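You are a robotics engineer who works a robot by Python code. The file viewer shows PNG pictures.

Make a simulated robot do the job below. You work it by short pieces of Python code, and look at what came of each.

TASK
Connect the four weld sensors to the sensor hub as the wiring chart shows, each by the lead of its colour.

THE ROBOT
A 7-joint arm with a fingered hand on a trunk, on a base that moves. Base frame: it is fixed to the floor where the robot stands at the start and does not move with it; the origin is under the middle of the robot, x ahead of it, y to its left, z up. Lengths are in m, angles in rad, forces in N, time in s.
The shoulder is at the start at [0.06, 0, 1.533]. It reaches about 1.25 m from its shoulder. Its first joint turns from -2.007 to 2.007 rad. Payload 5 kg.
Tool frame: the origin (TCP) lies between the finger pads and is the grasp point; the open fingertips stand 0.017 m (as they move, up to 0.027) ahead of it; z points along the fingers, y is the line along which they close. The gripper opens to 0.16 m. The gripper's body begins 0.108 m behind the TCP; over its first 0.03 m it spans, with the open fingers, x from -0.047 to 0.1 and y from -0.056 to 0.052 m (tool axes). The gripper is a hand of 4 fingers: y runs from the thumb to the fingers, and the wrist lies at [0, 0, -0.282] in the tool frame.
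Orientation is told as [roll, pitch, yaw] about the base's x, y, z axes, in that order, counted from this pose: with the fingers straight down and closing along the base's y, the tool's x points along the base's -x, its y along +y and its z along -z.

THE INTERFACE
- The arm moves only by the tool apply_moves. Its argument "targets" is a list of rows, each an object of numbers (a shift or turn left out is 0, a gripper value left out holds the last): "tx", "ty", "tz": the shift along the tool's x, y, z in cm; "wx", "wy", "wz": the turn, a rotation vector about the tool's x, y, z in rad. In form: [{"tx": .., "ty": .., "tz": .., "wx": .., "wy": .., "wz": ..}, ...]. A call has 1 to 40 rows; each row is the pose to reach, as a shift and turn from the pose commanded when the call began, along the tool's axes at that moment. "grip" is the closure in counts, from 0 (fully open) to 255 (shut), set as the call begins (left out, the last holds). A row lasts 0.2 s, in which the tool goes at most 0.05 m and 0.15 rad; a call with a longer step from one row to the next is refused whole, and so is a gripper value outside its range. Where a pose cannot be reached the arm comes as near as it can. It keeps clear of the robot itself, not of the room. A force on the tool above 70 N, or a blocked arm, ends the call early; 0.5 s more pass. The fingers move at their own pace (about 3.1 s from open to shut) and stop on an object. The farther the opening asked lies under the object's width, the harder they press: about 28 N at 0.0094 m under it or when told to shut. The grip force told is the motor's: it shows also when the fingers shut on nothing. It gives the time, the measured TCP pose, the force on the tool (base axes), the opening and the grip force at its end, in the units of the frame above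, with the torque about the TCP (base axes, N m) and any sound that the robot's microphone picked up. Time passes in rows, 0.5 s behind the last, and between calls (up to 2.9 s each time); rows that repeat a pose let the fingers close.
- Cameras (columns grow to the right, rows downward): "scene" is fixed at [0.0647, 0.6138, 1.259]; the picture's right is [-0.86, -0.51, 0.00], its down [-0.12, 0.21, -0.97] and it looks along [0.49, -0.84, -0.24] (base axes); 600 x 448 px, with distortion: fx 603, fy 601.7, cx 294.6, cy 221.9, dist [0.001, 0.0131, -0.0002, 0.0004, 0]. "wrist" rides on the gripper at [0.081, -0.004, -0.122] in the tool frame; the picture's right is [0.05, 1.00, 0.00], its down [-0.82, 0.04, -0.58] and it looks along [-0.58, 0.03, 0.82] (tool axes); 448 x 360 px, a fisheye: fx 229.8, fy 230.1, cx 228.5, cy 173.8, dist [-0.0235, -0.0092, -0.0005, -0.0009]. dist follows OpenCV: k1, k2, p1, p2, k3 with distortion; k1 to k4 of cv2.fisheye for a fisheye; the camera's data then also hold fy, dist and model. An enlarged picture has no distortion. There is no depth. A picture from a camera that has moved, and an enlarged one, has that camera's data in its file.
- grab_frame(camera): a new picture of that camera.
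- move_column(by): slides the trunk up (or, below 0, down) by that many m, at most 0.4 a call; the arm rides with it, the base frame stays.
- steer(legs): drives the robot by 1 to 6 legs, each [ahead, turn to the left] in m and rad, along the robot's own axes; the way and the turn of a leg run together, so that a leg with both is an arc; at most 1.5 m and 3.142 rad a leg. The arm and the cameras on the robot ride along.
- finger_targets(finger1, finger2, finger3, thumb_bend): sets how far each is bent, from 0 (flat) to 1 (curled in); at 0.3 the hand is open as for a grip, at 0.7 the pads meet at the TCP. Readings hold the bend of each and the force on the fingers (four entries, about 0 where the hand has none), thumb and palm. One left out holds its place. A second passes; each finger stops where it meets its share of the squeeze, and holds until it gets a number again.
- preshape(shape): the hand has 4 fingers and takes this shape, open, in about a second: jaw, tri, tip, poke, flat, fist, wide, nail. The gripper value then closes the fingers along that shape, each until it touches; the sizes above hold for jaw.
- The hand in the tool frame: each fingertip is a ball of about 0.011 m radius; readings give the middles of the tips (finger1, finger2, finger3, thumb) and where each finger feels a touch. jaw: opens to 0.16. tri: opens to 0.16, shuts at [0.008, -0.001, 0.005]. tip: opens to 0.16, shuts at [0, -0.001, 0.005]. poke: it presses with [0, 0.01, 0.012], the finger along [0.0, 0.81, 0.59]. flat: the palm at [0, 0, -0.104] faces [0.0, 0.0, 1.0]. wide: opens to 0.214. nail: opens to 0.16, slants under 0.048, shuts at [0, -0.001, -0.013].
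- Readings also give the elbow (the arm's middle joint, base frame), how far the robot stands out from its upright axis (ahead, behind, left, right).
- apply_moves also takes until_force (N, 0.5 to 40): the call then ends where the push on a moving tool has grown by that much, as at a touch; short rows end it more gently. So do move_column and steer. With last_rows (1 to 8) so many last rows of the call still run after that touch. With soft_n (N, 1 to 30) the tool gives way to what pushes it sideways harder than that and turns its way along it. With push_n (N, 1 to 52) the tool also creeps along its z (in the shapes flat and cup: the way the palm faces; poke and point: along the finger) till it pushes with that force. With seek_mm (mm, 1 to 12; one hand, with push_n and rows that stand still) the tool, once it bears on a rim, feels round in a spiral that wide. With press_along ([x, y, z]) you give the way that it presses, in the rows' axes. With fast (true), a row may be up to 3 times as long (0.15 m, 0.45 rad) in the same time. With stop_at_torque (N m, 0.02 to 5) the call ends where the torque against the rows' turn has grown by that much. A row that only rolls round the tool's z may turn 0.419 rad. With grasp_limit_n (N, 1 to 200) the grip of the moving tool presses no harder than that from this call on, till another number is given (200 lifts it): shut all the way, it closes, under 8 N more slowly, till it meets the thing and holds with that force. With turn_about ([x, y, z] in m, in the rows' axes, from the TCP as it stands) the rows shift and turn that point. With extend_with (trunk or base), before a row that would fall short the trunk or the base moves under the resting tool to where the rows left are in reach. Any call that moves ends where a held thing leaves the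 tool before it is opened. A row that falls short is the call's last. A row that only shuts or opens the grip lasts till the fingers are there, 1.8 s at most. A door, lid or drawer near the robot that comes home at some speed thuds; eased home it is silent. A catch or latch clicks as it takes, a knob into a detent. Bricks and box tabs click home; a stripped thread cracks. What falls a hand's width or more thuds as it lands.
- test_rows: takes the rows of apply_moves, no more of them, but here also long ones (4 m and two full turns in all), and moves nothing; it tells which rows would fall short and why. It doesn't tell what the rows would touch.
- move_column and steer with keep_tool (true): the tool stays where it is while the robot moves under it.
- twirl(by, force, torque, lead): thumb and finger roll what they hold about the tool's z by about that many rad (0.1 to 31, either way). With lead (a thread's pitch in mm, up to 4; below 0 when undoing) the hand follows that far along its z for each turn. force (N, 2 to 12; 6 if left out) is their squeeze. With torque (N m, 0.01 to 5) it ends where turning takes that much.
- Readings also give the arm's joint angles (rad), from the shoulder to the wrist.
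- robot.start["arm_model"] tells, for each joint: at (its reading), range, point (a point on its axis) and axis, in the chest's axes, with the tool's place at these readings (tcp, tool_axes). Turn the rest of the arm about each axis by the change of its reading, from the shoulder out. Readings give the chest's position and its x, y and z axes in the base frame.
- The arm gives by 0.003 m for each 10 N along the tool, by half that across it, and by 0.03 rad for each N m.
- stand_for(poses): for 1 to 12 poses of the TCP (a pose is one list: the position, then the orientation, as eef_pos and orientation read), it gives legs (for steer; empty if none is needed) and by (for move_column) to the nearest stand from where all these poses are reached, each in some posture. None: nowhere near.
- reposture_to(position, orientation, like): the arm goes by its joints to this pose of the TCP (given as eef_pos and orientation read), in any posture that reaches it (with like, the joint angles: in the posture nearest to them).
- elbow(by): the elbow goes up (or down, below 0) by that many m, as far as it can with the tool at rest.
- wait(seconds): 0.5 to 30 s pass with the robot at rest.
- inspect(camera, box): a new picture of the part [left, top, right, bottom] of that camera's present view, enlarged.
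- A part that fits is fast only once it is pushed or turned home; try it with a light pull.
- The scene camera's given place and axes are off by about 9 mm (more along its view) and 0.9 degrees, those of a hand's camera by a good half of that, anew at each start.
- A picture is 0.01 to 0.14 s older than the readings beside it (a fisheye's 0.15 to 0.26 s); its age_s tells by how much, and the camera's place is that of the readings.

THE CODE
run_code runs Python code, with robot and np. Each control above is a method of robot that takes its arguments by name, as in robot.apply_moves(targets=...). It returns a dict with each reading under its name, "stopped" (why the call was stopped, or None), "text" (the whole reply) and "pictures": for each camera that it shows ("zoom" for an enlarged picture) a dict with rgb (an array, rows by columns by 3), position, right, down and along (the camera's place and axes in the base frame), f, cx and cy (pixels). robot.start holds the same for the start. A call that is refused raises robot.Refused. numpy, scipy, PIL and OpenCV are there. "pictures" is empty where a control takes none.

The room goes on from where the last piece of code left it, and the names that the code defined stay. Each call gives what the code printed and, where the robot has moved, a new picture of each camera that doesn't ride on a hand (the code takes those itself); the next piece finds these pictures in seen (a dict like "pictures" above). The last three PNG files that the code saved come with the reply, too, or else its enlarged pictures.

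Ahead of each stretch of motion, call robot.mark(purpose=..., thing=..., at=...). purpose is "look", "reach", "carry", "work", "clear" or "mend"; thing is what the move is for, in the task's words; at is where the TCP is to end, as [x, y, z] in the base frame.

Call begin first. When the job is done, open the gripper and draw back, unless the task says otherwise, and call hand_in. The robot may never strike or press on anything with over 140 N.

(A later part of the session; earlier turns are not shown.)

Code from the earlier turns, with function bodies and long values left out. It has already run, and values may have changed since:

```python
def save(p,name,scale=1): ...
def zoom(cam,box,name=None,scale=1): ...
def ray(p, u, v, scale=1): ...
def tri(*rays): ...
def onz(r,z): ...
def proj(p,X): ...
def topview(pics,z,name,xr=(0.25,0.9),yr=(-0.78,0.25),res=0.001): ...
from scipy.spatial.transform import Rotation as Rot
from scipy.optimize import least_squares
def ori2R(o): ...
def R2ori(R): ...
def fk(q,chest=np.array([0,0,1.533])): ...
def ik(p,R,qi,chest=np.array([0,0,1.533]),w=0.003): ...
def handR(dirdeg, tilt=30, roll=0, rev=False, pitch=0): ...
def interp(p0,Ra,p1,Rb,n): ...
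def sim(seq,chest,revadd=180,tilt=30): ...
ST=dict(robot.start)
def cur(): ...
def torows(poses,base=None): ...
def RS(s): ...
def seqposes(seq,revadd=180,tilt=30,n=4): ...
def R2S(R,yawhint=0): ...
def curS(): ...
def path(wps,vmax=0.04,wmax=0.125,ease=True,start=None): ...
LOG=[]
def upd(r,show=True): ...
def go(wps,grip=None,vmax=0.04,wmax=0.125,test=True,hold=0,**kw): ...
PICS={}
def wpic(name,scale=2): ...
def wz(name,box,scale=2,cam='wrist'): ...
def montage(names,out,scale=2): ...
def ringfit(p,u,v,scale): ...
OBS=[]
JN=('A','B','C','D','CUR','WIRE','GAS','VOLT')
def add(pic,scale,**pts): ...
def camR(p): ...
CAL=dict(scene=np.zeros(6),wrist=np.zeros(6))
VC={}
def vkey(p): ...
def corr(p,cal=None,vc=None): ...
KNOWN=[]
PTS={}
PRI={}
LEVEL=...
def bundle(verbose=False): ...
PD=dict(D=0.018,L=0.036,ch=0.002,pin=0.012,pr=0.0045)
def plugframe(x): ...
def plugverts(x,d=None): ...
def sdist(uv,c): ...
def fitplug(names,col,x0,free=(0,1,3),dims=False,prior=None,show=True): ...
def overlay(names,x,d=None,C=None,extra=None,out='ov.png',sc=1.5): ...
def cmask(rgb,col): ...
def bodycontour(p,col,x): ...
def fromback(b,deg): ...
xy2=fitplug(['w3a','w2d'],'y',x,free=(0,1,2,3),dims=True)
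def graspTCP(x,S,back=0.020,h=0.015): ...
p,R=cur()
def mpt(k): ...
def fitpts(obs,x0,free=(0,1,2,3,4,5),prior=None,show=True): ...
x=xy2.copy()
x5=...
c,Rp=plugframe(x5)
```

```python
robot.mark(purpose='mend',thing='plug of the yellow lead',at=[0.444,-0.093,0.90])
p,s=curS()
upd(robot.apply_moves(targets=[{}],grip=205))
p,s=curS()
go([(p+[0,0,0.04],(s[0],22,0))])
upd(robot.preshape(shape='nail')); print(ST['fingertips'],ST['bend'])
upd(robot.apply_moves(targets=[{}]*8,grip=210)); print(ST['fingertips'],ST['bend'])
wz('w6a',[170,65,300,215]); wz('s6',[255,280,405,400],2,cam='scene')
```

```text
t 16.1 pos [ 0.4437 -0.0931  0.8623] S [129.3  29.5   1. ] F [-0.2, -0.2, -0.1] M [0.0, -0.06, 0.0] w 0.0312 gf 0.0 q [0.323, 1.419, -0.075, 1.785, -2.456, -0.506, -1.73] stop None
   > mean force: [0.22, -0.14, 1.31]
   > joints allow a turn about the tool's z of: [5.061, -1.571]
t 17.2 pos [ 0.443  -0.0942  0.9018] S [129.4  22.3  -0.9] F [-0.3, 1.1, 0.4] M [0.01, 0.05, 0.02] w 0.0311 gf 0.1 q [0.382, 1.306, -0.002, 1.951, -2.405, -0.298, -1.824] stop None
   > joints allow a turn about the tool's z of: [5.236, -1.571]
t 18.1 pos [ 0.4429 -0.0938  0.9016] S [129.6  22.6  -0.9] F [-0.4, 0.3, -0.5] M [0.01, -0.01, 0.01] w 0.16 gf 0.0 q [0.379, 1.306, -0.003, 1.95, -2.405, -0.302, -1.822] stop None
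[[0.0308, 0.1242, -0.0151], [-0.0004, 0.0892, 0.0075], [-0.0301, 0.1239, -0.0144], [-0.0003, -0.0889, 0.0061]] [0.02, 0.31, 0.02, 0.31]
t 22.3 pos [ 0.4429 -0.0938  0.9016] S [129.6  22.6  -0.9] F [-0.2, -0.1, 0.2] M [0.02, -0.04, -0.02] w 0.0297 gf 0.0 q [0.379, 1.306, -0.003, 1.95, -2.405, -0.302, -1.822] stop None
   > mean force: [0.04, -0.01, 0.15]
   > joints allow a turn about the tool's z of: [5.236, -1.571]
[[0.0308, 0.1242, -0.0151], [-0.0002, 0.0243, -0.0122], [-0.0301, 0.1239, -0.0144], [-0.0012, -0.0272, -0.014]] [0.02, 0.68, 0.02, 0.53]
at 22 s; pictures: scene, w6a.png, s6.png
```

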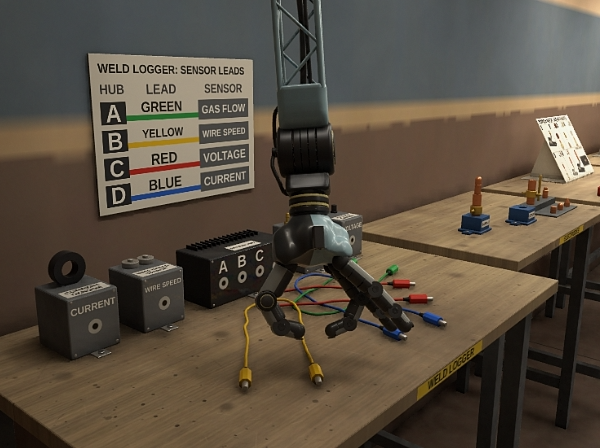

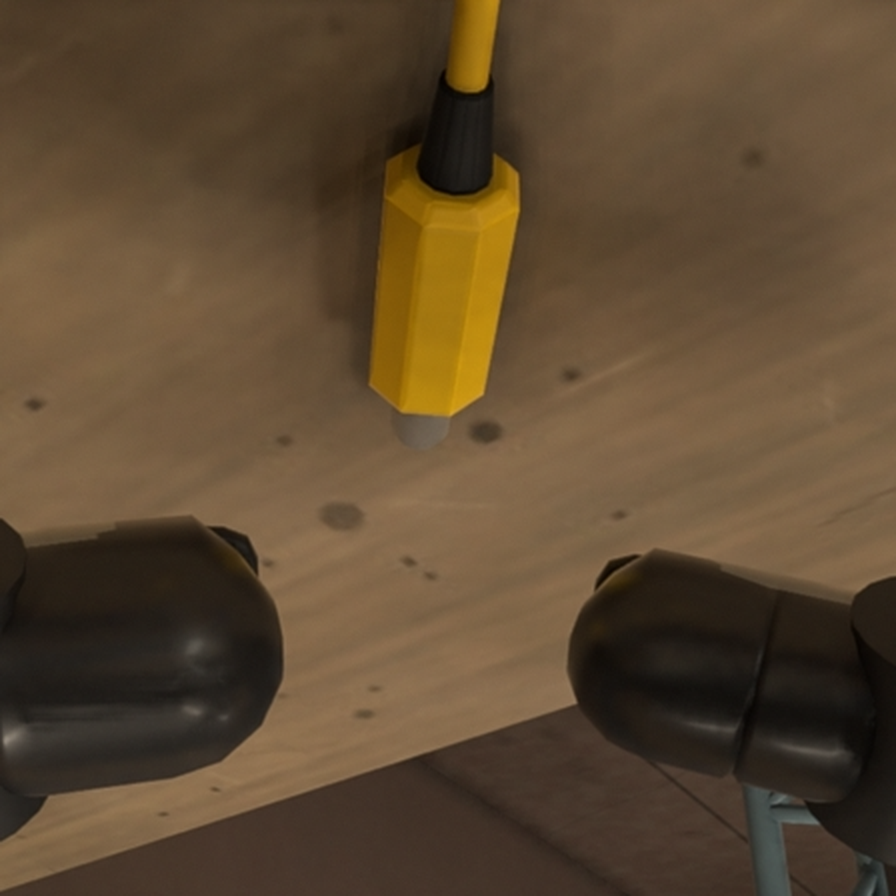

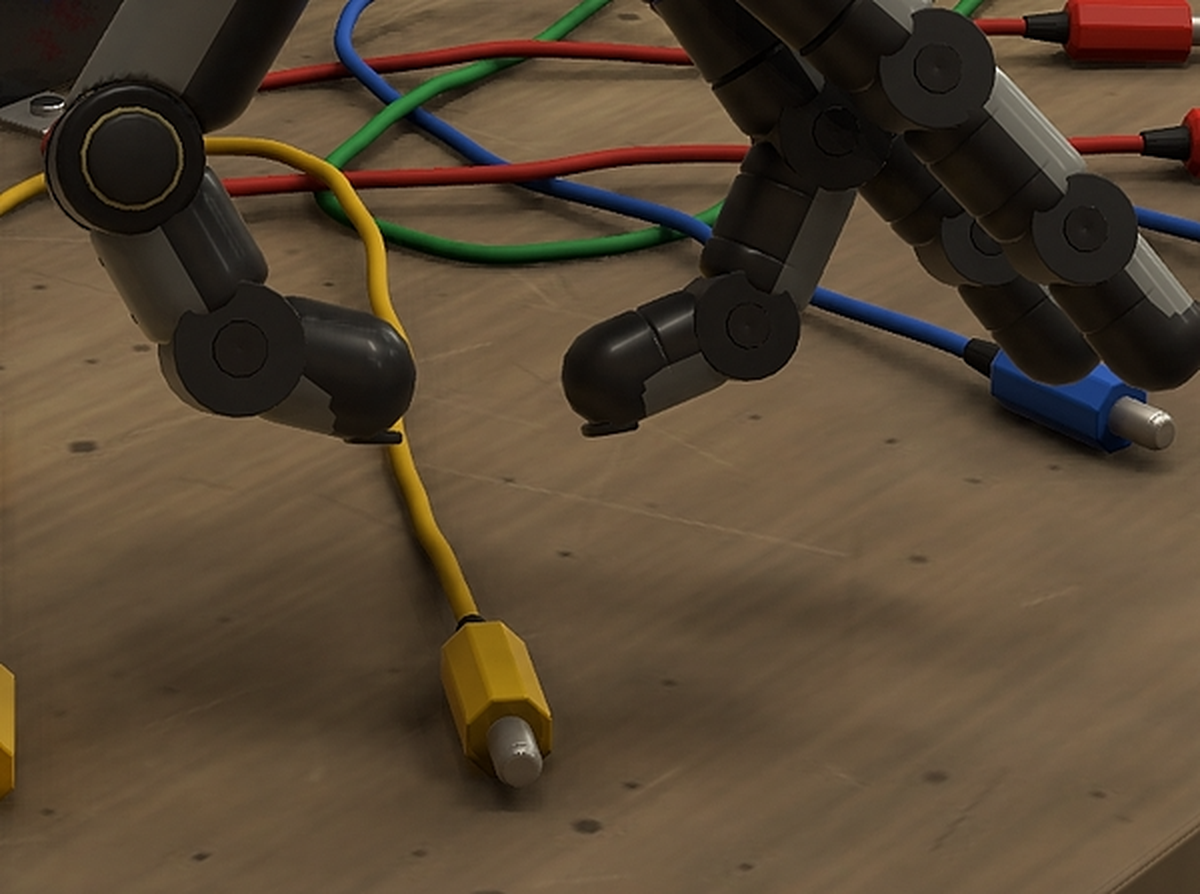

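```python
def intool(n,u,v,sc,xt=0.0):
    p=PICS[n];o,d=ray(corr(p),u,v,sc);P,R=p['tcp'];o=R.T@(o-P);d=R.T@d
    return o+d*(xt-o[0])/d[0]
for nm,uv,xt in(('th nail tip',(400,440),-0.004),('th nail back',(350,441),-0.004),('f nail tip',(584,433),-0.004),('f nail back',(636,428),-0.004),('th dip',(240,348),-0.012),('th mcp',(135,158),-0.015),('f dip',(746,326),-0.011),('f pip',(836,132),-0.011),('f3 dip',(1085,228),-0.041),('f3 pip',(936,68),-0.041)):
    print(nm,intool('s6',*uv,2,xt))
ZT=0.8384
x=xy2.copy(); x[2]=ZT+0.0085
xy2=fitplug(['w6a','s6'],'y',x,free=(0,1,2,3))
```

```text
th nail tip [-0.004  -0.02    0.0006]
th nail back [-0.004  -0.0298  0.0003]
f nail tip [-0.004   0.0165  0.001 ]
f nail back [-0.004   0.0269  0.0005]
th dip [-0.012  -0.0517 -0.0185]
th mcp [-0.015  -0.071  -0.0554]
f dip [-0.011   0.0485 -0.0183]
f pip [-0.011   0.069  -0.0552]
f3 dip [-0.041   0.1088 -0.0342]
f3 pip [-0.041   0.0813 -0.0658]
plug [ 0.431  -0.0774  0.8462] [126.9   0.    0. ] inl 0.35
at 22 s; pictures: ov.png
```

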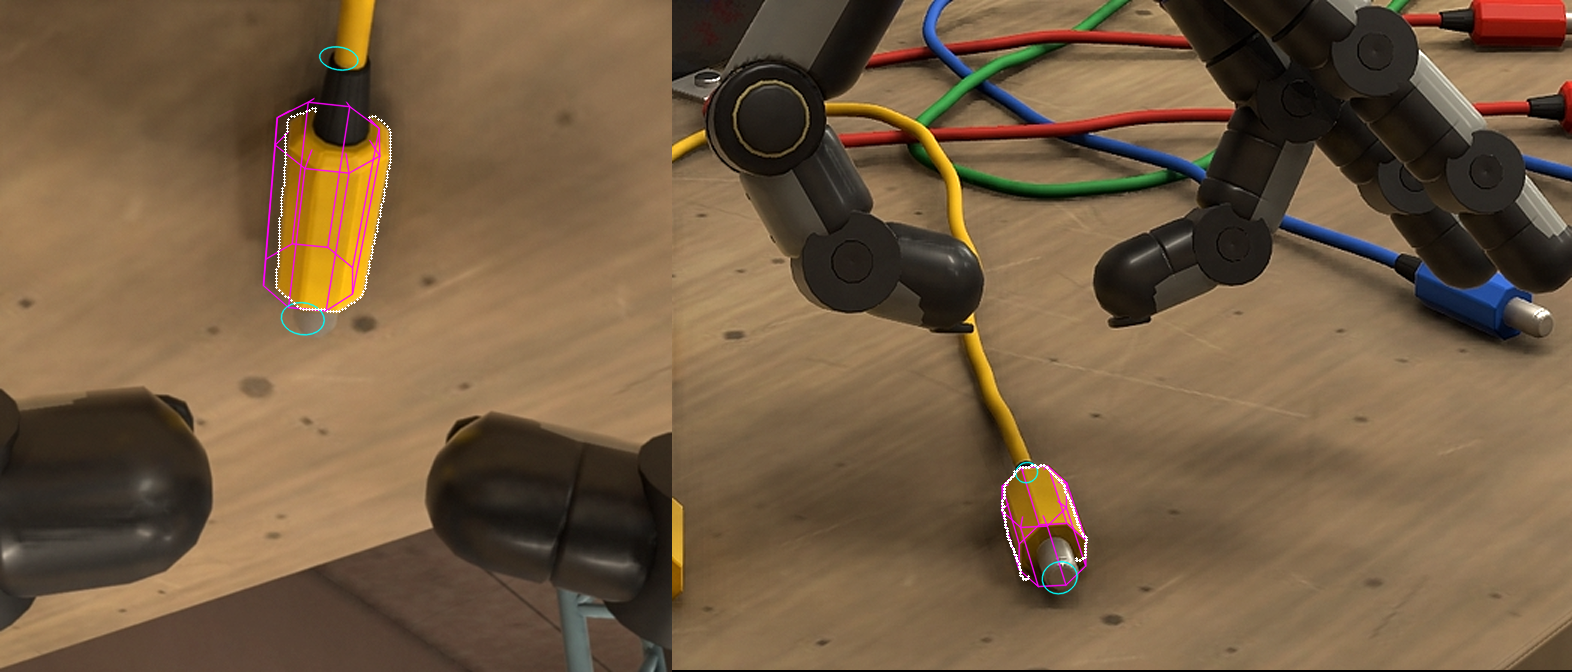

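```python
add('w6a',2,spot1=(485,432),spot2=(342,516),spot4=(571,374),spot5=(284,440))
add('w4a',2,spot2=(321,578))
add('s6',2,spot1=(587,826),spot4=(631,786),spot5=(420,853))
for n,uv in dict(spot1=(485,432),spot2=(342,516),spot4=(571,374),spot5=(284,440)).items(): print(n,onz(ray(corr(PICS['w6a']),*uv,2),ZT)-PTS[n])
for n,uv in dict(spot1=(587,826),spot4=(631,786),spot5=(420,853)).items(): print(n,onz(ray(corr(PICS['s6']),*uv,2),ZT)-PTS[n])
a=fitplug(['w6a'],'y',x,free=(0,1,3)); b=fitplug(['s6'],'y',x,free=(0,1,3),show=False)
for n in ('w3a','w4a','w5a','w6a','w2a','Zb'):
    p=PICS[n];P,R=p['tcp'];print(n,R.T@(p['position']-P),Rot.from_matrix(R.T@camR(p)).as_rotvec())
```

```text
spot1 [-0.0015 -0.0009  0.0002]
spot2 [-0.0016 -0.001   0.0002]
spot4 [-0.0016 -0.0012  0.0002]
spot5 [-0.0014 -0.001   0.0002]
spot1 [-0.0001  0.0004  0.0002]
spot4 [-0.0003  0.0006  0.0002]
spot5 [-0.0004  0.0002  0.0002]
plug [ 0.4294 -0.0791  0.8469] [127.7   0.    0. ] inl 0.98 
plug [ 0.4304 -0.076   0.8469] [127.5   0.    0. ] inl 0.67 
w3a [ 0.0809 -0.005  -0.1224] [-0.495  -0.4674  1.4644]
w4a [ 0.0808 -0.0043 -0.1233] [-0.4915 -0.4646  1.4673]
w5a [ 0.0815 -0.0025 -0.121 ] [-0.49   -0.4679  1.4673]
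w6a [ 0.082  -0.0031 -0.1228] [-0.4892 -0.4647  1.4674]
w2a [ 0.0807 -0.0022 -0.1211] [-0.4933 -0.4643  1.4665]
Zb [ 0.0823 -0.0036 -0.1234] [-0.4889 -0.4663  1.4652]
at 22 s; pictures: ov.png
```

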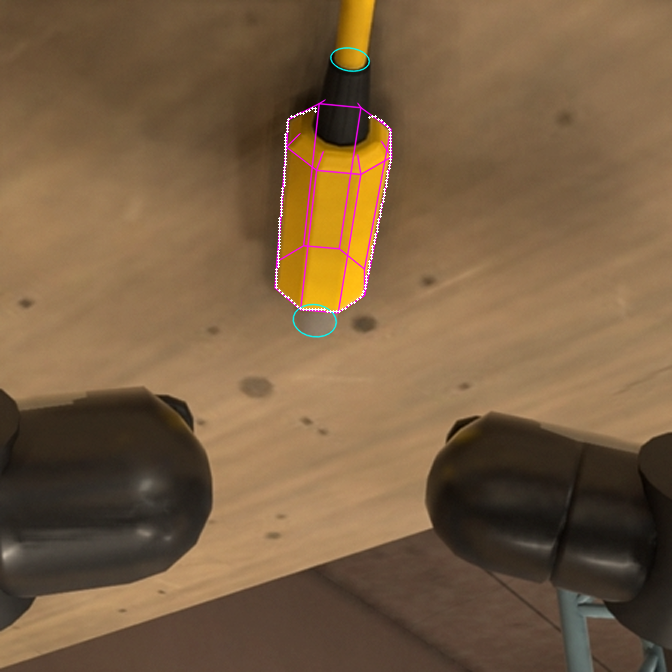

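```python
MS={}
for n,p in PICS.items():
    if p.get('cam','wrist')=='wrist':
        P,R=p['tcp']; MS[vkey(p)]=np.r_[R.T@(p['position']-P),Rot.from_matrix(R.T@camR(p)).as_rotvec()]
MM=np.mean(list(MS.values()),0); print(MM,np.std(list(MS.values()),0),len(MS))
MP=np.array([0.0812,-0.0037,-0.1222]); MR=Rot.from_rotvec(MM[3:]).as_matrix()
def tie(p,fuse=True):
    if 'raw' in p: return
    p['raw']=(p['position'].copy(),camR(p)); P,R=p['tcp']
    pa,Ra=P+R@MP,R@MR; pb,Rb=p['raw']
    p['position']=(pa+pb)/2; Rm=Rot.from_matrix(np.stack([Ra,Rb])).mean().as_matrix()
    p['right'],p['down'],p['along']=Rm.T
for n,p in PICS.items():
    if p.get('cam','wrist')=='wrist': tie(p)
def tcp_of(n):
    p=PICS[n]; q=corr(p); c=CAL['wrist']
    R=camR(q)@Rot.from_rotvec(c[3:]).as_matrix().T@MR.T
    return q['position']-R@(MP+MR@c[:3]),R
def adopt(n):
    P,R=tcp_of(n); ST['eef_pos']=P.tolist(); ST['orientation']=R2ori(R).tolist()
def wpic(name,scale=2):
    p=robot.grab_frame(camera='wrist')['pictures']['wrist']; p['tcp']=(np.array(LOG[-1]['eef_pos']),ori2R(LOG[-1]['orientation'])); p['tips']=np.array(ST['fingertips']); p['cam']='wrist'; tie(p); PICS[name]=p
    if scale: save(p,name+'.png',scale)
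    return p
def wz(name,box,scale=2,cam='wrist'):
    p=zoom(cam,[int(round(b)) for b in box],name+'.png' if scale else None,scale); p['tcp']=(np.array(LOG[-1]['eef_pos']),ori2R(LOG[-1]['orientation'])); p['tips']=np.array(ST['fingertips']); p['cam']=cam; PICS[name]=p
    if cam=='wrist': tie(p)
    return p
VC.clear()
src=None
VPRI=np.r_[[.0005]*3,[.002]*3]
def bundle(verbose=False):
    names=sorted({o[1] for o in OBS if sum(1 for b in OBS if b[1]==o[1])>1}); obs=[o for o in OBS if o[1] in names]
    views=sorted({vkey(PICS[o[0]]) for o in obs if PICS[o[0]].get('cam','wrist')=='wrist'})
    X0=[PTS[n] if n in PTS else tri(*[ray(corr(PICS[o[0]]),o[2],o[3]) for o in obs if o[1]==n])[0] for n in names]
    x0=np.r_[CAL['scene'],CAL['wrist'],np.concatenate([VC.get(v,np.zeros(6)) for v in views]),np.ravel(X0)]
    pics=sorted({o[0] for o in obs}|{k[0] for k in KNOWN}); by={pn:[o for o in obs if o[0]==pn] for pn in pics}
    idx={n:i for i,n in enumerate(names)}; nv=len(views)
    def f(x):
        cal=dict(scene=x[:6],wrist=x[6:12]); vc={v:x[12+6*i:18+6*i] for i,v in enumerate(views)}; X=x[12+6*nv:].reshape(-1,3)
        out=[]
        for pn in pics:
            q=corr(PICS[pn],cal,vc)
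            if by[pn]:
                O=np.array([o[2:] for o in by[pn]]); out.append(((proj(q,X[[idx[o[1]] for o in by[pn]]])-O[:,:2])/O[:,2:]).ravel())
        for pn,Xk,u,v,sg in KNOWN: out.append((proj(corr(PICS[pn],cal,vc),Xk)[0]-[u,v])/sg)
        for n,(Xk,sg) in PRI.items(): out.append((X[idx[n]]-Xk)/sg)
        for L in LEVEL:
            z=X[[idx[n] for n in L if n in idx],2]; out.append((z-z.mean())/0.0004)
        out.append(x[:6]/np.r_[[.006,.006,.01],[.011]*3]); out.append(x[6:12]/np.r_[[.0035,.0035,.005],[.007]*3])
        out.append(x[12:12+6*nv]/np.tile(VPRI,nv))
        return np.concatenate(out)
    s=least_squares(f,x0,loss='soft_l1',f_scale=2,x_scale=0.001)
    x=s.x; CAL['scene']=x[:6];CAL['wrist']=x[6:12]
    for i,v in enumerate(views): VC[v]=x[12+6*i:18+6*i]
    C=np.linalg.inv(s.jac.T@s.jac); sd=np.sqrt(np.diag(C))
    for n in names: PTS[n]=x[12+6*nv:].reshape(-1,3)[idx[n]]
    print('rms',np.sqrt(np.mean(s.fun**2)),'scene',x[:6],'wrist',x[6:12],'+-',sd[6:12])
    k=0
    for pn in pics:
        for o in by[pn]:
            if np.abs(s.fun[k:k+2]).max()>4: print('  big',pn,o[1],s.fun[k:k+2])
            k+=2
    for n in names:
        if n in JN or verbose or n=='spot1': print(n,PTS[n],sd[12+6*nv:].reshape(-1,3)[idx[n]])
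PRI['spot1']=(np.array([0,0,0.8386]),np.array([10,10,0.0007]))
bundle()
xy2=fitplug(['w6a'],'y',x,free=(0,1,3),show=False); adopt('w6a'); print(curS())
```

```text
[ 0.0814 -0.0034 -0.1223 -0.4913 -0.4659  1.4663] [0.0006 0.001  0.001  0.0022 0.0014 0.0012] 6
rms 0.45869680629989584 scene [-0.0021 -0.0059 -0.0088  0.0113  0.0052 -0.0029] wrist [-0.003   0.0029  0.0111 -0.002   0.0046  0.0018] +- [0.0008 0.0009 0.001  0.0025 0.0022 0.0026]
A [ 0.7348 -0.2639  0.8838] [0.0011 0.0015 0.0013]
B [ 0.7257 -0.3132  0.8838] [0.0011 0.0015 0.0013]
C [ 0.7167 -0.3627  0.8838] [0.0011 0.0015 0.0013]
CUR [0.7845 0.008  0.8838] [0.0014 0.0018 0.0013]
D [ 0.7076 -0.412   0.8838] [0.0012 0.0015 0.0013]
GAS [ 0.6821 -0.5499  0.8838] [0.0014 0.0016 0.0013]
VOLT [ 0.6578 -0.6832  0.8838] [0.0017 0.0016 0.0013]
WIRE [ 0.7601 -0.1255  0.8838] [0.0012 0.0016 0.0013]
spot1 [ 0.4089 -0.0709  0.8387] [0.0008 0.0008 0.0006]
plug [ 0.4305 -0.0799  0.8469] [127.8   0.    0. ] inl 0.95 
(array([ 0.4433, -0.0947,  0.9011]), array([129.5437,  22.4922,  -0.9036]))
at 22 s; pictures: none, as the robot has not moved
```

```python
ZT=0.8386
BALL=np.array([-0.0005,-0.0015,-0.013])
def graspTCP(x,S,back=0.022):
    c,R=plugframe(x); P=c-back*R[:,0]; P[2]=ZT+0.0145
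    return P-RS(S)@BALL
def dn(): return (cur()[1].T@np.array([0,0,-1.])).tolist()
S=(np.degrees(xy2[3]),13,2); g=graspTCP(xy2,S); print(g)
robot.mark(purpose='reach',thing='plug of the yellow lead',at=g.tolist())
go([(g+[0,0,0.022],S),(g+[0,0,0.004],S)])
upd(robot.apply_moves(targets=[{}]*4,push_n=3,press_along=dn()))
print(ST['fingertips'],ST['finger forces'])
wz('w7a',[170,115,300,235]); wz('s7',[270,335,370,405],2,cam='scene')
```

```text
[ 0.4409 -0.0966  0.8404]
t 23.5 pos [ 0.4419 -0.0966  0.8435] S [127.8  12.9   1.8] F [0.3, -0.4, -0.6] M [0.02, 0.01, 0.01] w 0.0297 gf 0.1 q [0.407, 1.4, 0.08, 1.948, -2.342, -0.007, -1.84] stop None
   > joints allow a turn about the tool's z of: [6.283, -1.571]
t 24.6 pos [ 0.4415 -0.0967  0.841 ] S [127.8  12.8   1.8] F [0.0, 0.6, 0.0] M [0.0, -0.02, -0.01] w 0.0297 gf 0.1 q [0.408, 1.407, 0.084, 1.943, -2.344, -0.003, -1.841] stop None
   > mean force: [-0.07, 0.08, -0.02]
   > joints allow a turn about the tool's z of: [6.283, -1.571]
[[0.0308, 0.1242, -0.0151], [-0.0002, 0.0243, -0.0122], [-0.0301, 0.1239, -0.0144], [-0.0012, -0.0272, -0.014]] [0.0, 0.0, 0.0, 0.0, 0.1, 0.0]
at 25 s; pictures: scene, w7a.png, s7.png
```

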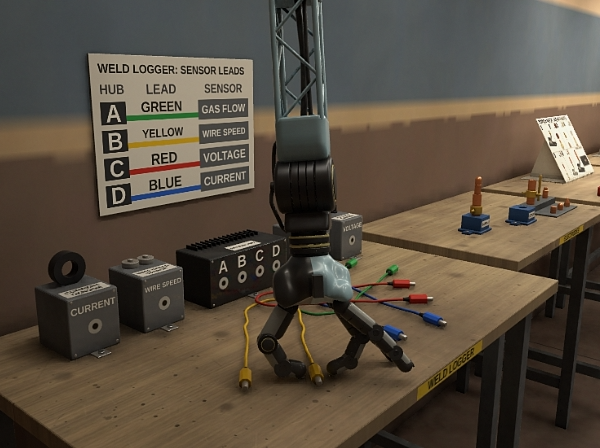

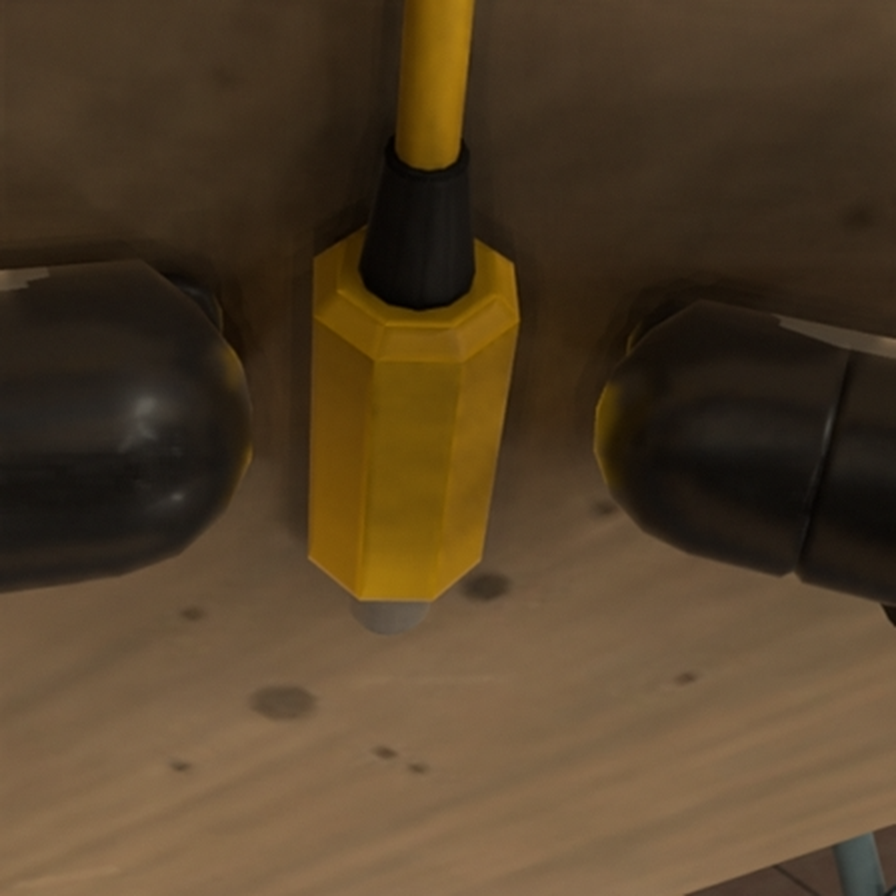

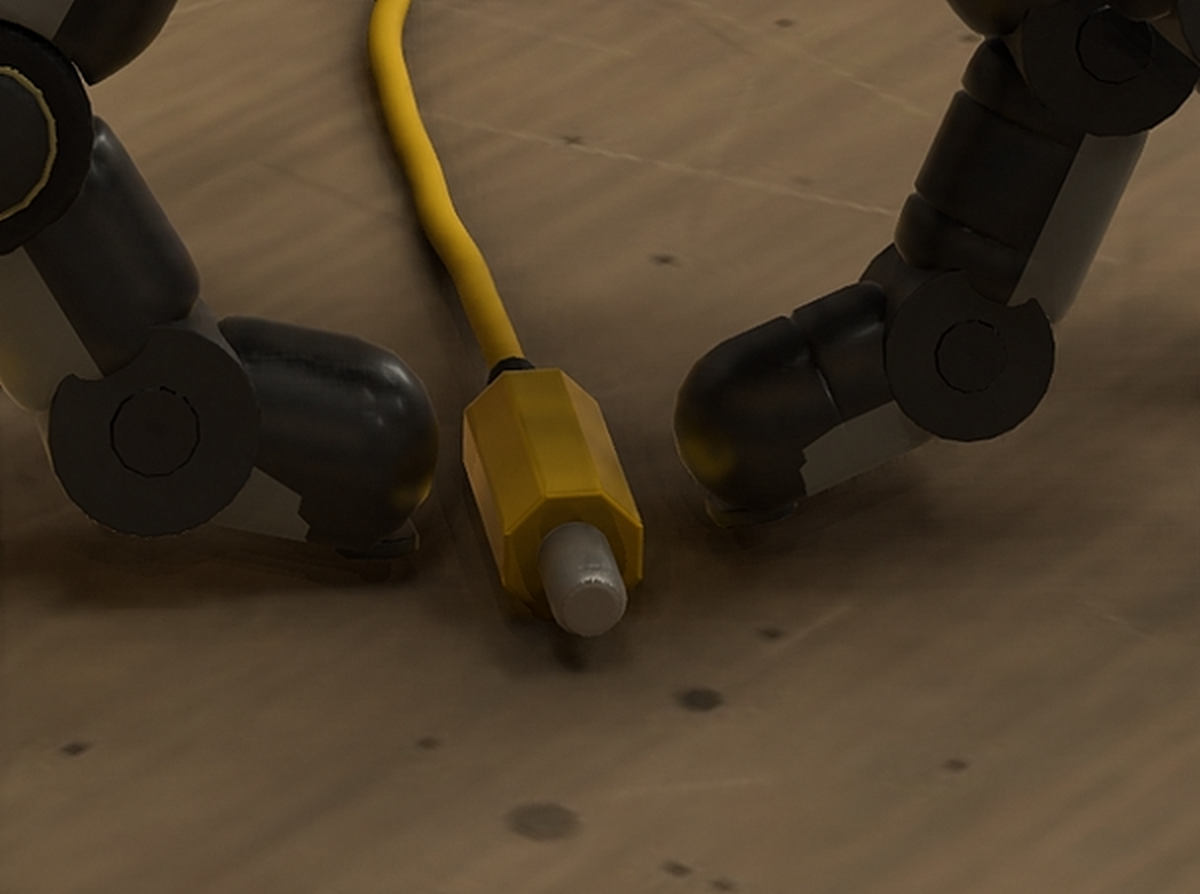

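```python
upd(robot.apply_moves(targets=[{}]*5,push_n=3,press_along=dn()))
print(ST['fingertips'],ST['finger forces'])
upd(robot.apply_moves(targets=[{}]*6,push_n=3,press_along=dn(),grip=255,grasp_limit_n=5))
print(ST['fingertips'],ST['finger forces'])
wz('w8a',[170,115,300,235]); wz('s8',[270,335,370,405],2,cam='scene')
```

```text
t 25.8 pos [ 0.4412 -0.096   0.8405] S [127.7  12.7   1.6] F [1.0, 0.9, 3.4] M [0.02, -0.07, 0.03] w 0.0293 gf 0.0 q [0.412, 1.41, 0.086, 1.941, -2.346, 0.0, -1.841] stop None
   > mean force: [0.34, 0.29, 2.14]
   > touch: [-, -, -, [0.0086, -0.0202, -0.0024]]
   > joints allow a turn about the tool's z of: [6.283, -1.571]
[[0.0308, 0.1242, -0.0151], [-0.0002, 0.0243, -0.0122], [-0.0301, 0.1239, -0.0144], [0.0008, -0.0253, -0.0136]] [0.0, 0.0, 0.0, 0.0, 3.5, 0.0]
t 27.9 pos [ 0.4406 -0.0974  0.841 ] S [127.7  12.5   2.5] F [-0.1, -1.0, 3.4] M [-0.3, 0.25, 0.06] w 0.0121 gf 4.6 q [0.389, 1.405, 0.072, 1.941, -2.335, -0.007, -1.833] stop None
   > mean force: [-0.25, -0.17, 3.91]
   > touch: [[0.0318, 0.118, -0.0011], [0.0004, 0.006, -0.0122], -, [0.0, -0.0103, -0.0115]]
   > joints allow a turn about the tool's z of: [6.283, -1.571]
[[0.0303, 0.1182, -0.0088], [0.0004, 0.0142, -0.0126], [-0.0299, 0.1011, 0.0012], [-0.0001, -0.0211, -0.0142]] [3.4, 4.2, 0.0, 0.0, 4.2, 0.0]
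at 28 s; pictures: scene, w8a.png, s8.png
```

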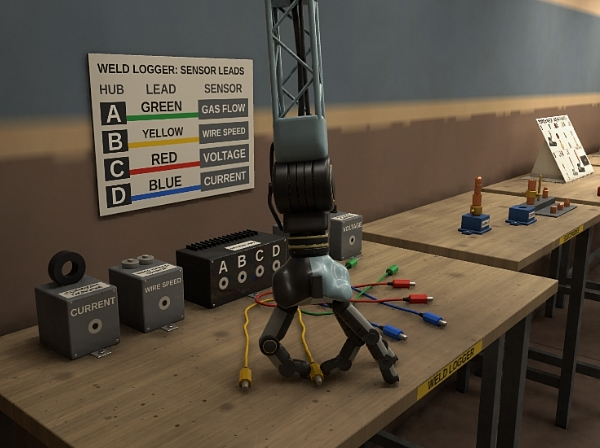

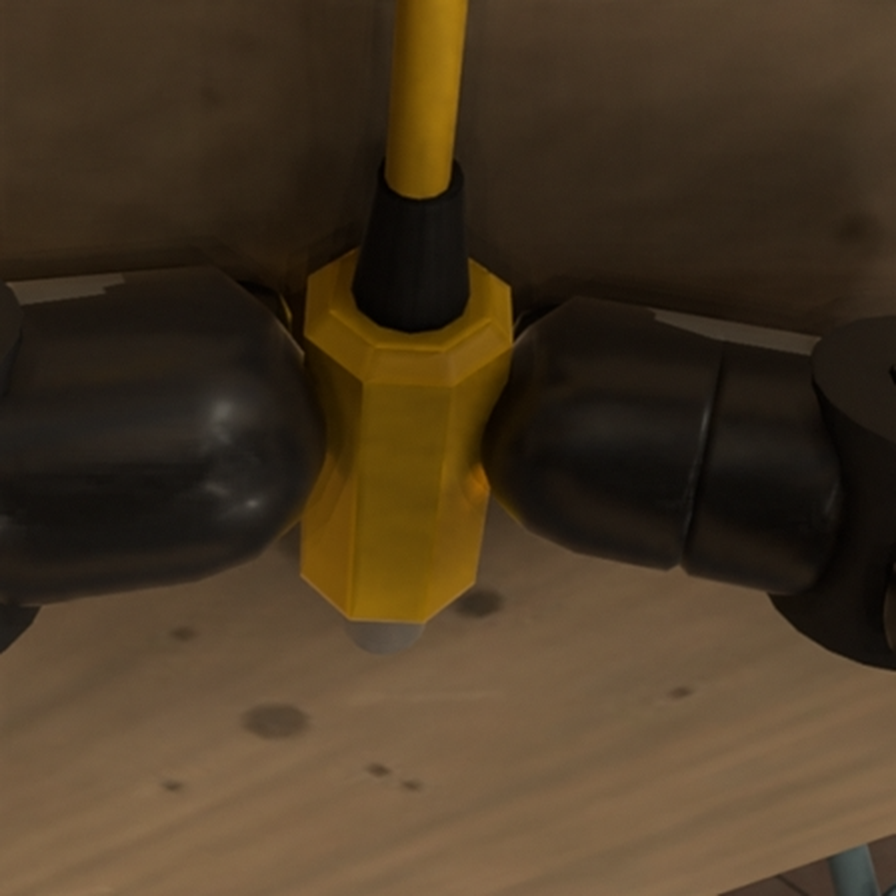

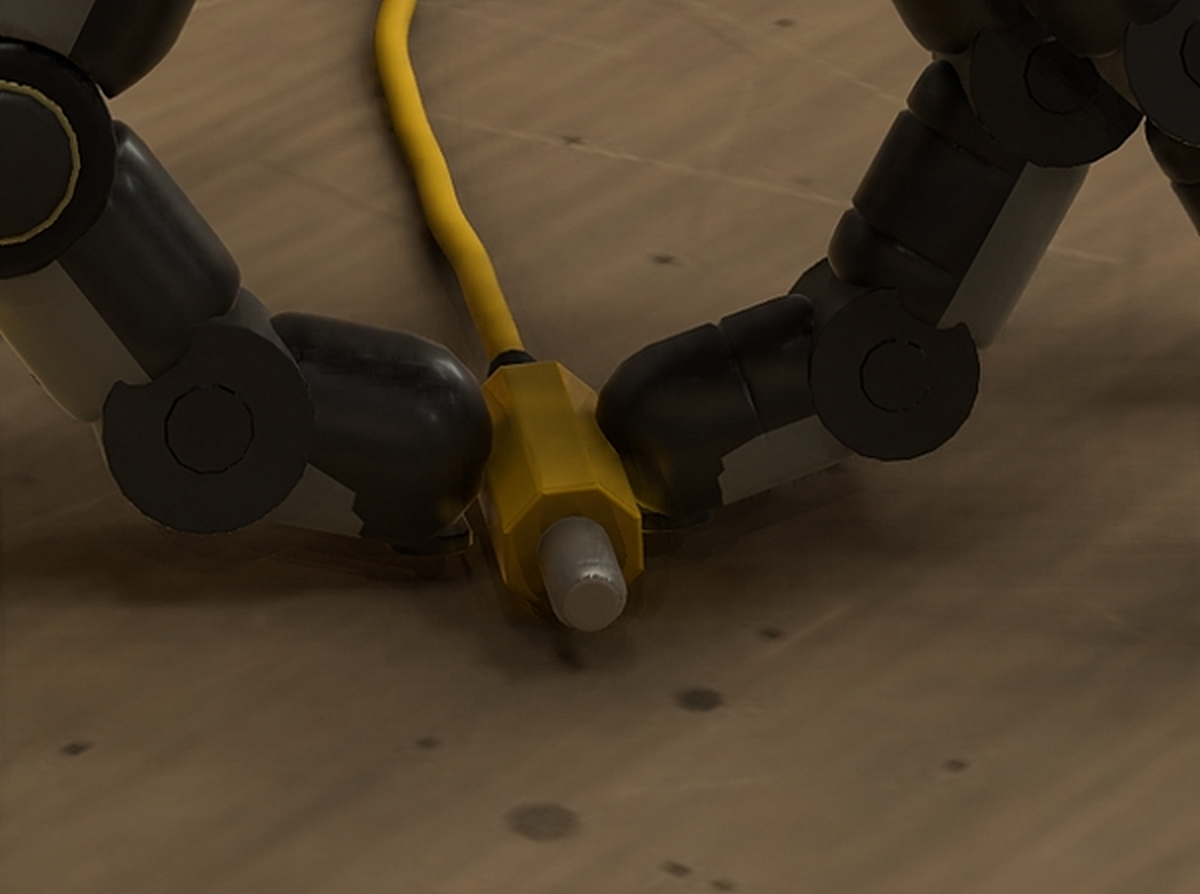

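```python
upd(robot.apply_moves(targets=[{}]*3,grip=240,grasp_limit_n=15))
print(ST['fingertips'],ST['finger forces'],ST['bend'])
wz('w9a',[170,115,300,235])
```

```text
t 29.0 pos [ 0.4411 -0.0976  0.8414] S [127.8  12.4   2.9] F [-1.0, -1.2, 5.2] M [-0.44, 0.36, 0.02] w 0.0104 gf 3.2 q [0.379, 1.403, 0.063, 1.941, -2.33, -0.014, -1.827] stop None
   > mean force: [-1.06, -1.59, 4.52]
   > touch: [[0.0317, 0.1159, 0.0002], [0.0002, 0.0062, -0.0107], [-0.028, 0.097, 0.0132], [0.0, -0.0102, -0.0121]]
   > joints allow a turn about the tool's z of: [6.283, -1.571]
[[0.0302, 0.1179, -0.0083], [-0.0001, 0.0139, -0.0108], [-0.0297, 0.0966, 0.0026], [-0.0001, -0.0211, -0.0142]] [4.3, 5.1, 0.7, 0.1, 5.0, 0.1] [0.08, 0.73, 0.25, 0.57]
at 29 s; pictures: scene, w9a.png
```

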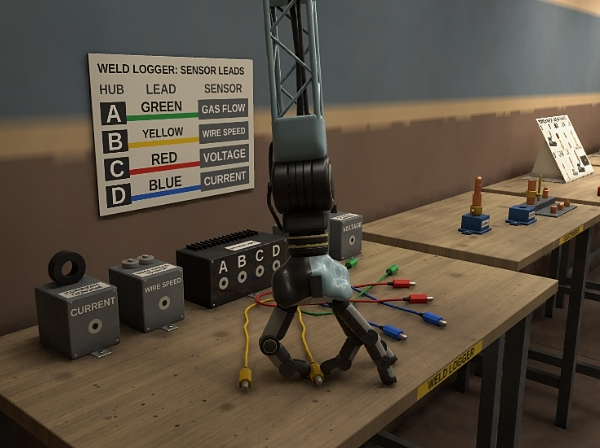

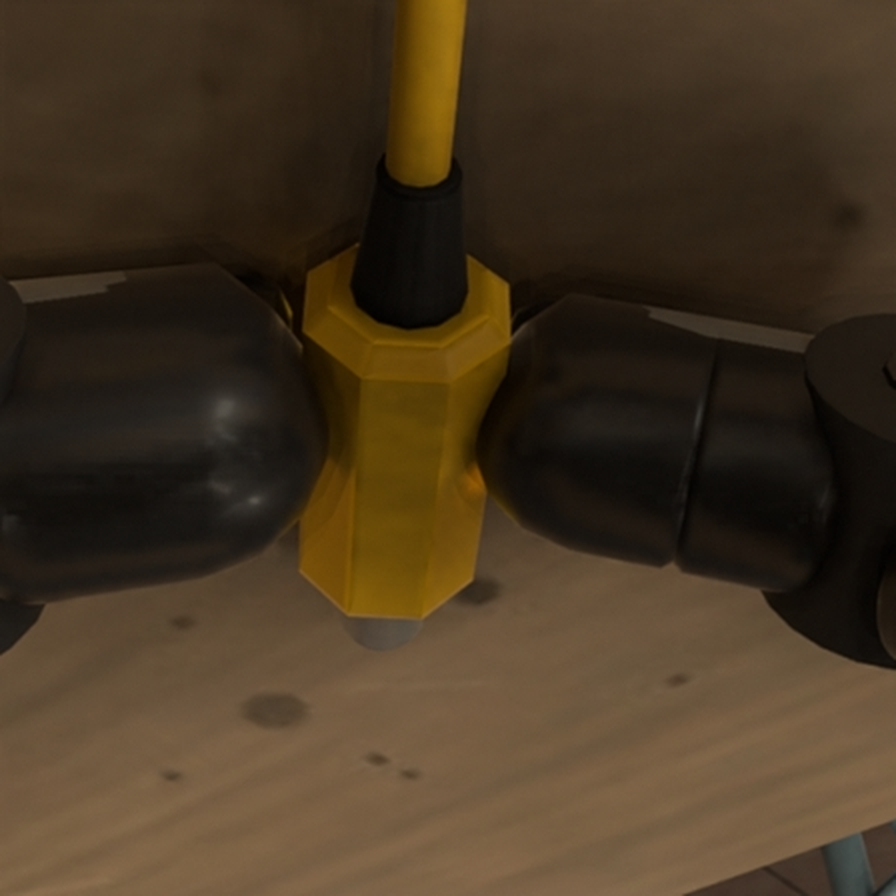

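```python
robot.mark(purpose='carry',thing='plug of the yellow lead to hub jack B',at=[0.70,-0.309,0.88])
p,s=curS()
go([(p+[0,0,0.012],(s[0],13,2))],grip=255,grasp_limit_n=15,vmax=0.006,test=False)
print(ST['fingertips'],ST['finger forces'],ST['bend'])
upd(robot.finger_targets(finger1=0,finger3=0))
print(ST['fingertips'],ST['finger forces'],ST['bend'])
wz('w10a',[170,115,300,235]); wz('s10',[270,325,370,395],2,cam='scene')
```

```text
t 30.3 pos [ 0.4417 -0.0961  0.8514] S [127.8  13.4   1.4] F [-0.1, -0.2, 1.9] M [-0.18, 0.16, -0.04] w 0.0103 gf 11.9 q [0.417, 1.386, 0.084, 1.96, -2.346, -0.017, -1.845] stop None
   > touch: [[0.0318, 0.1078, 0.0078], [0.0005, 0.0059, -0.0122], -, [-0.0006, -0.0099, -0.0122]]
   > joints allow a turn about the tool's z of: [5.411, -1.571]
[[0.0296, 0.1086, -0.0022], [0.0005, 0.0145, -0.0121], [-0.0293, 0.0936, 0.0048], [-0.0009, -0.0192, -0.0141]] [2.0, 11.4, 0.0, 0.0, 11.1, 0.1] [0.16, 0.73, 0.27, 0.57]
t 31.3 pos [ 0.4417 -0.0963  0.851 ] S [127.7  13.6   1.1] F [0.0, -0.4, 0.2] M [0.03, -0.02, -0.01] w 0.129 gf 11.6 q [0.426, 1.388, 0.089, 1.958, -2.349, -0.017, -1.85] stop None
   > mean force: [0.07, -0.09, 0.37]
   > touch: [-, [0.0, 0.0064, -0.0122], -, [0.0004, -0.0095, -0.0118]]
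[[0.0303, 0.1208, -0.0109], [0.0005, 0.0145, -0.0121], [-0.0305, 0.116, -0.0073], [-0.0009, -0.0192, -0.0141]] [0.0, 11.5, 0.0, 0.0, 11.1, 0.1] [0.04, 0.73, 0.1, 0.57]
at 31 s; pictures: scene, w10a.png, s10.png
```

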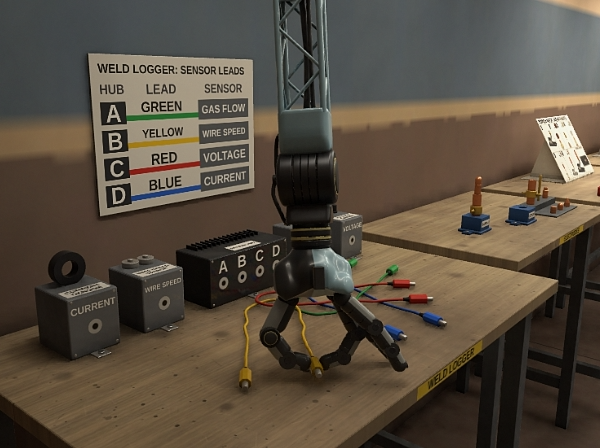

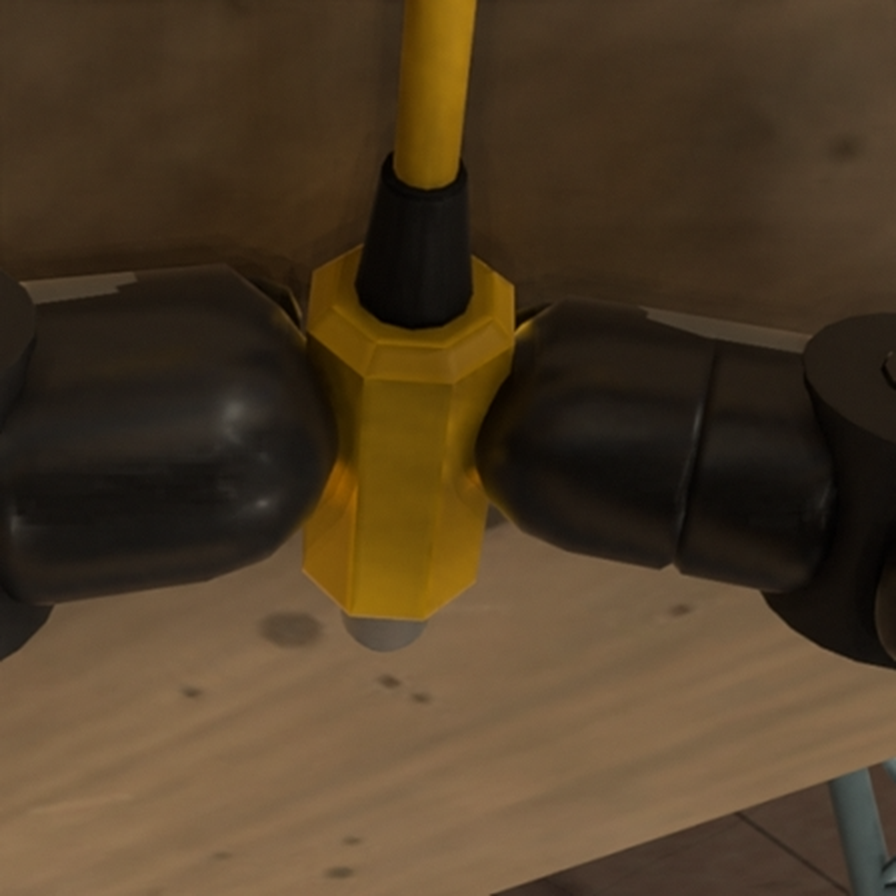

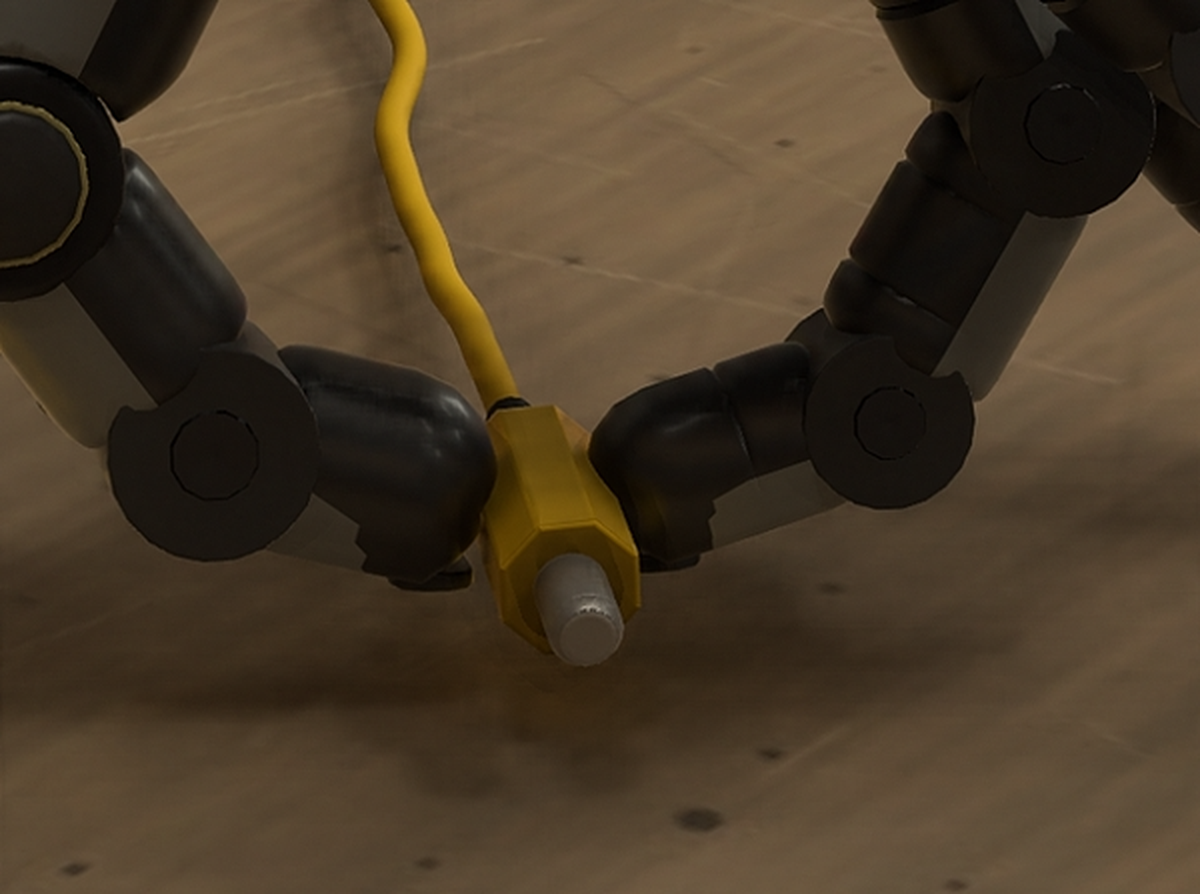

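```python
def toolpose(x,tcp):
    c,Rp=plugframe(x);P,R=tcp; return R.T@(c-P),R.T@Rp
x=xy2.copy(); x[2]+=0.012
wobs=[('w10a',2,k,*uv) for k,uv in {('r',1):(455,384),('r',2):(366,380),('r',0):(514,346),('r',3):(306,336),('r',7):(513,288),('r',4):(312,274),('f',1):(424,619),('f',2):(352,616),('f',0):(476,580),('f',3):(304,570),'back':(428,172)}.items()]
sobs=[('s10',2,k,*uv) for k,uv in {'tip':(590,638),('f',1):(596,521),('f',2):(540,530),('f',0):(638,556),('f',3):(500,570),('f',7):(640,608),('f',4):(502,622)}.items()]
xa=fitpts(wobs,x,show=False); c,Rp=toolpose(xa,tcp_of('w10a')); print(c,Rp[:,0])
xb=fitpts(wobs+sobs,x); c,Rp=toolpose(xb,tcp_of('w10a')); print(c,Rp[:,0])
print(curS())
```

```text
plug [ 0.4284 -0.0769  0.8546] [127.2   1.7   1.9] res mm [ 0.   0.1  0.  -0.   0.1 -0.1  0.1 -0.3  0.   0.   0.   0.2  0.1  0.  -0.1 -0.1  0.1  0.  -0.2  0.  -0.2  0.1]
[-0.0242 -0.0015  0.0024] [-0.9788 -0.0094  0.2044]
plug [ 0.4314 -0.0805  0.8579] [127.5  -0.7   2.5] res mm [ 0.1  0.5 -0.3  0.3  0.5  0.1 -0.4 -0.3  0.5 -0.4 -0.4 -0.3  0.2  0.3 -0.3  0.1  0.5  0.1 -0.5 -0.  -0.2 -0.3 -0.3  0.1  0.3 -0.  -0.1 -0.4  0.5 -0.  -0.3
 -0.   0.5  0.3 -0.3  0.3]
[-0.0204 -0.0016 -0.0019] [-0.9695 -0.0047  0.2452]
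(array([ 0.4417, -0.0963,  0.851 ]), array([127.7387,  13.5815,   1.0582]))
at 31 s; pictures: ov.png
```

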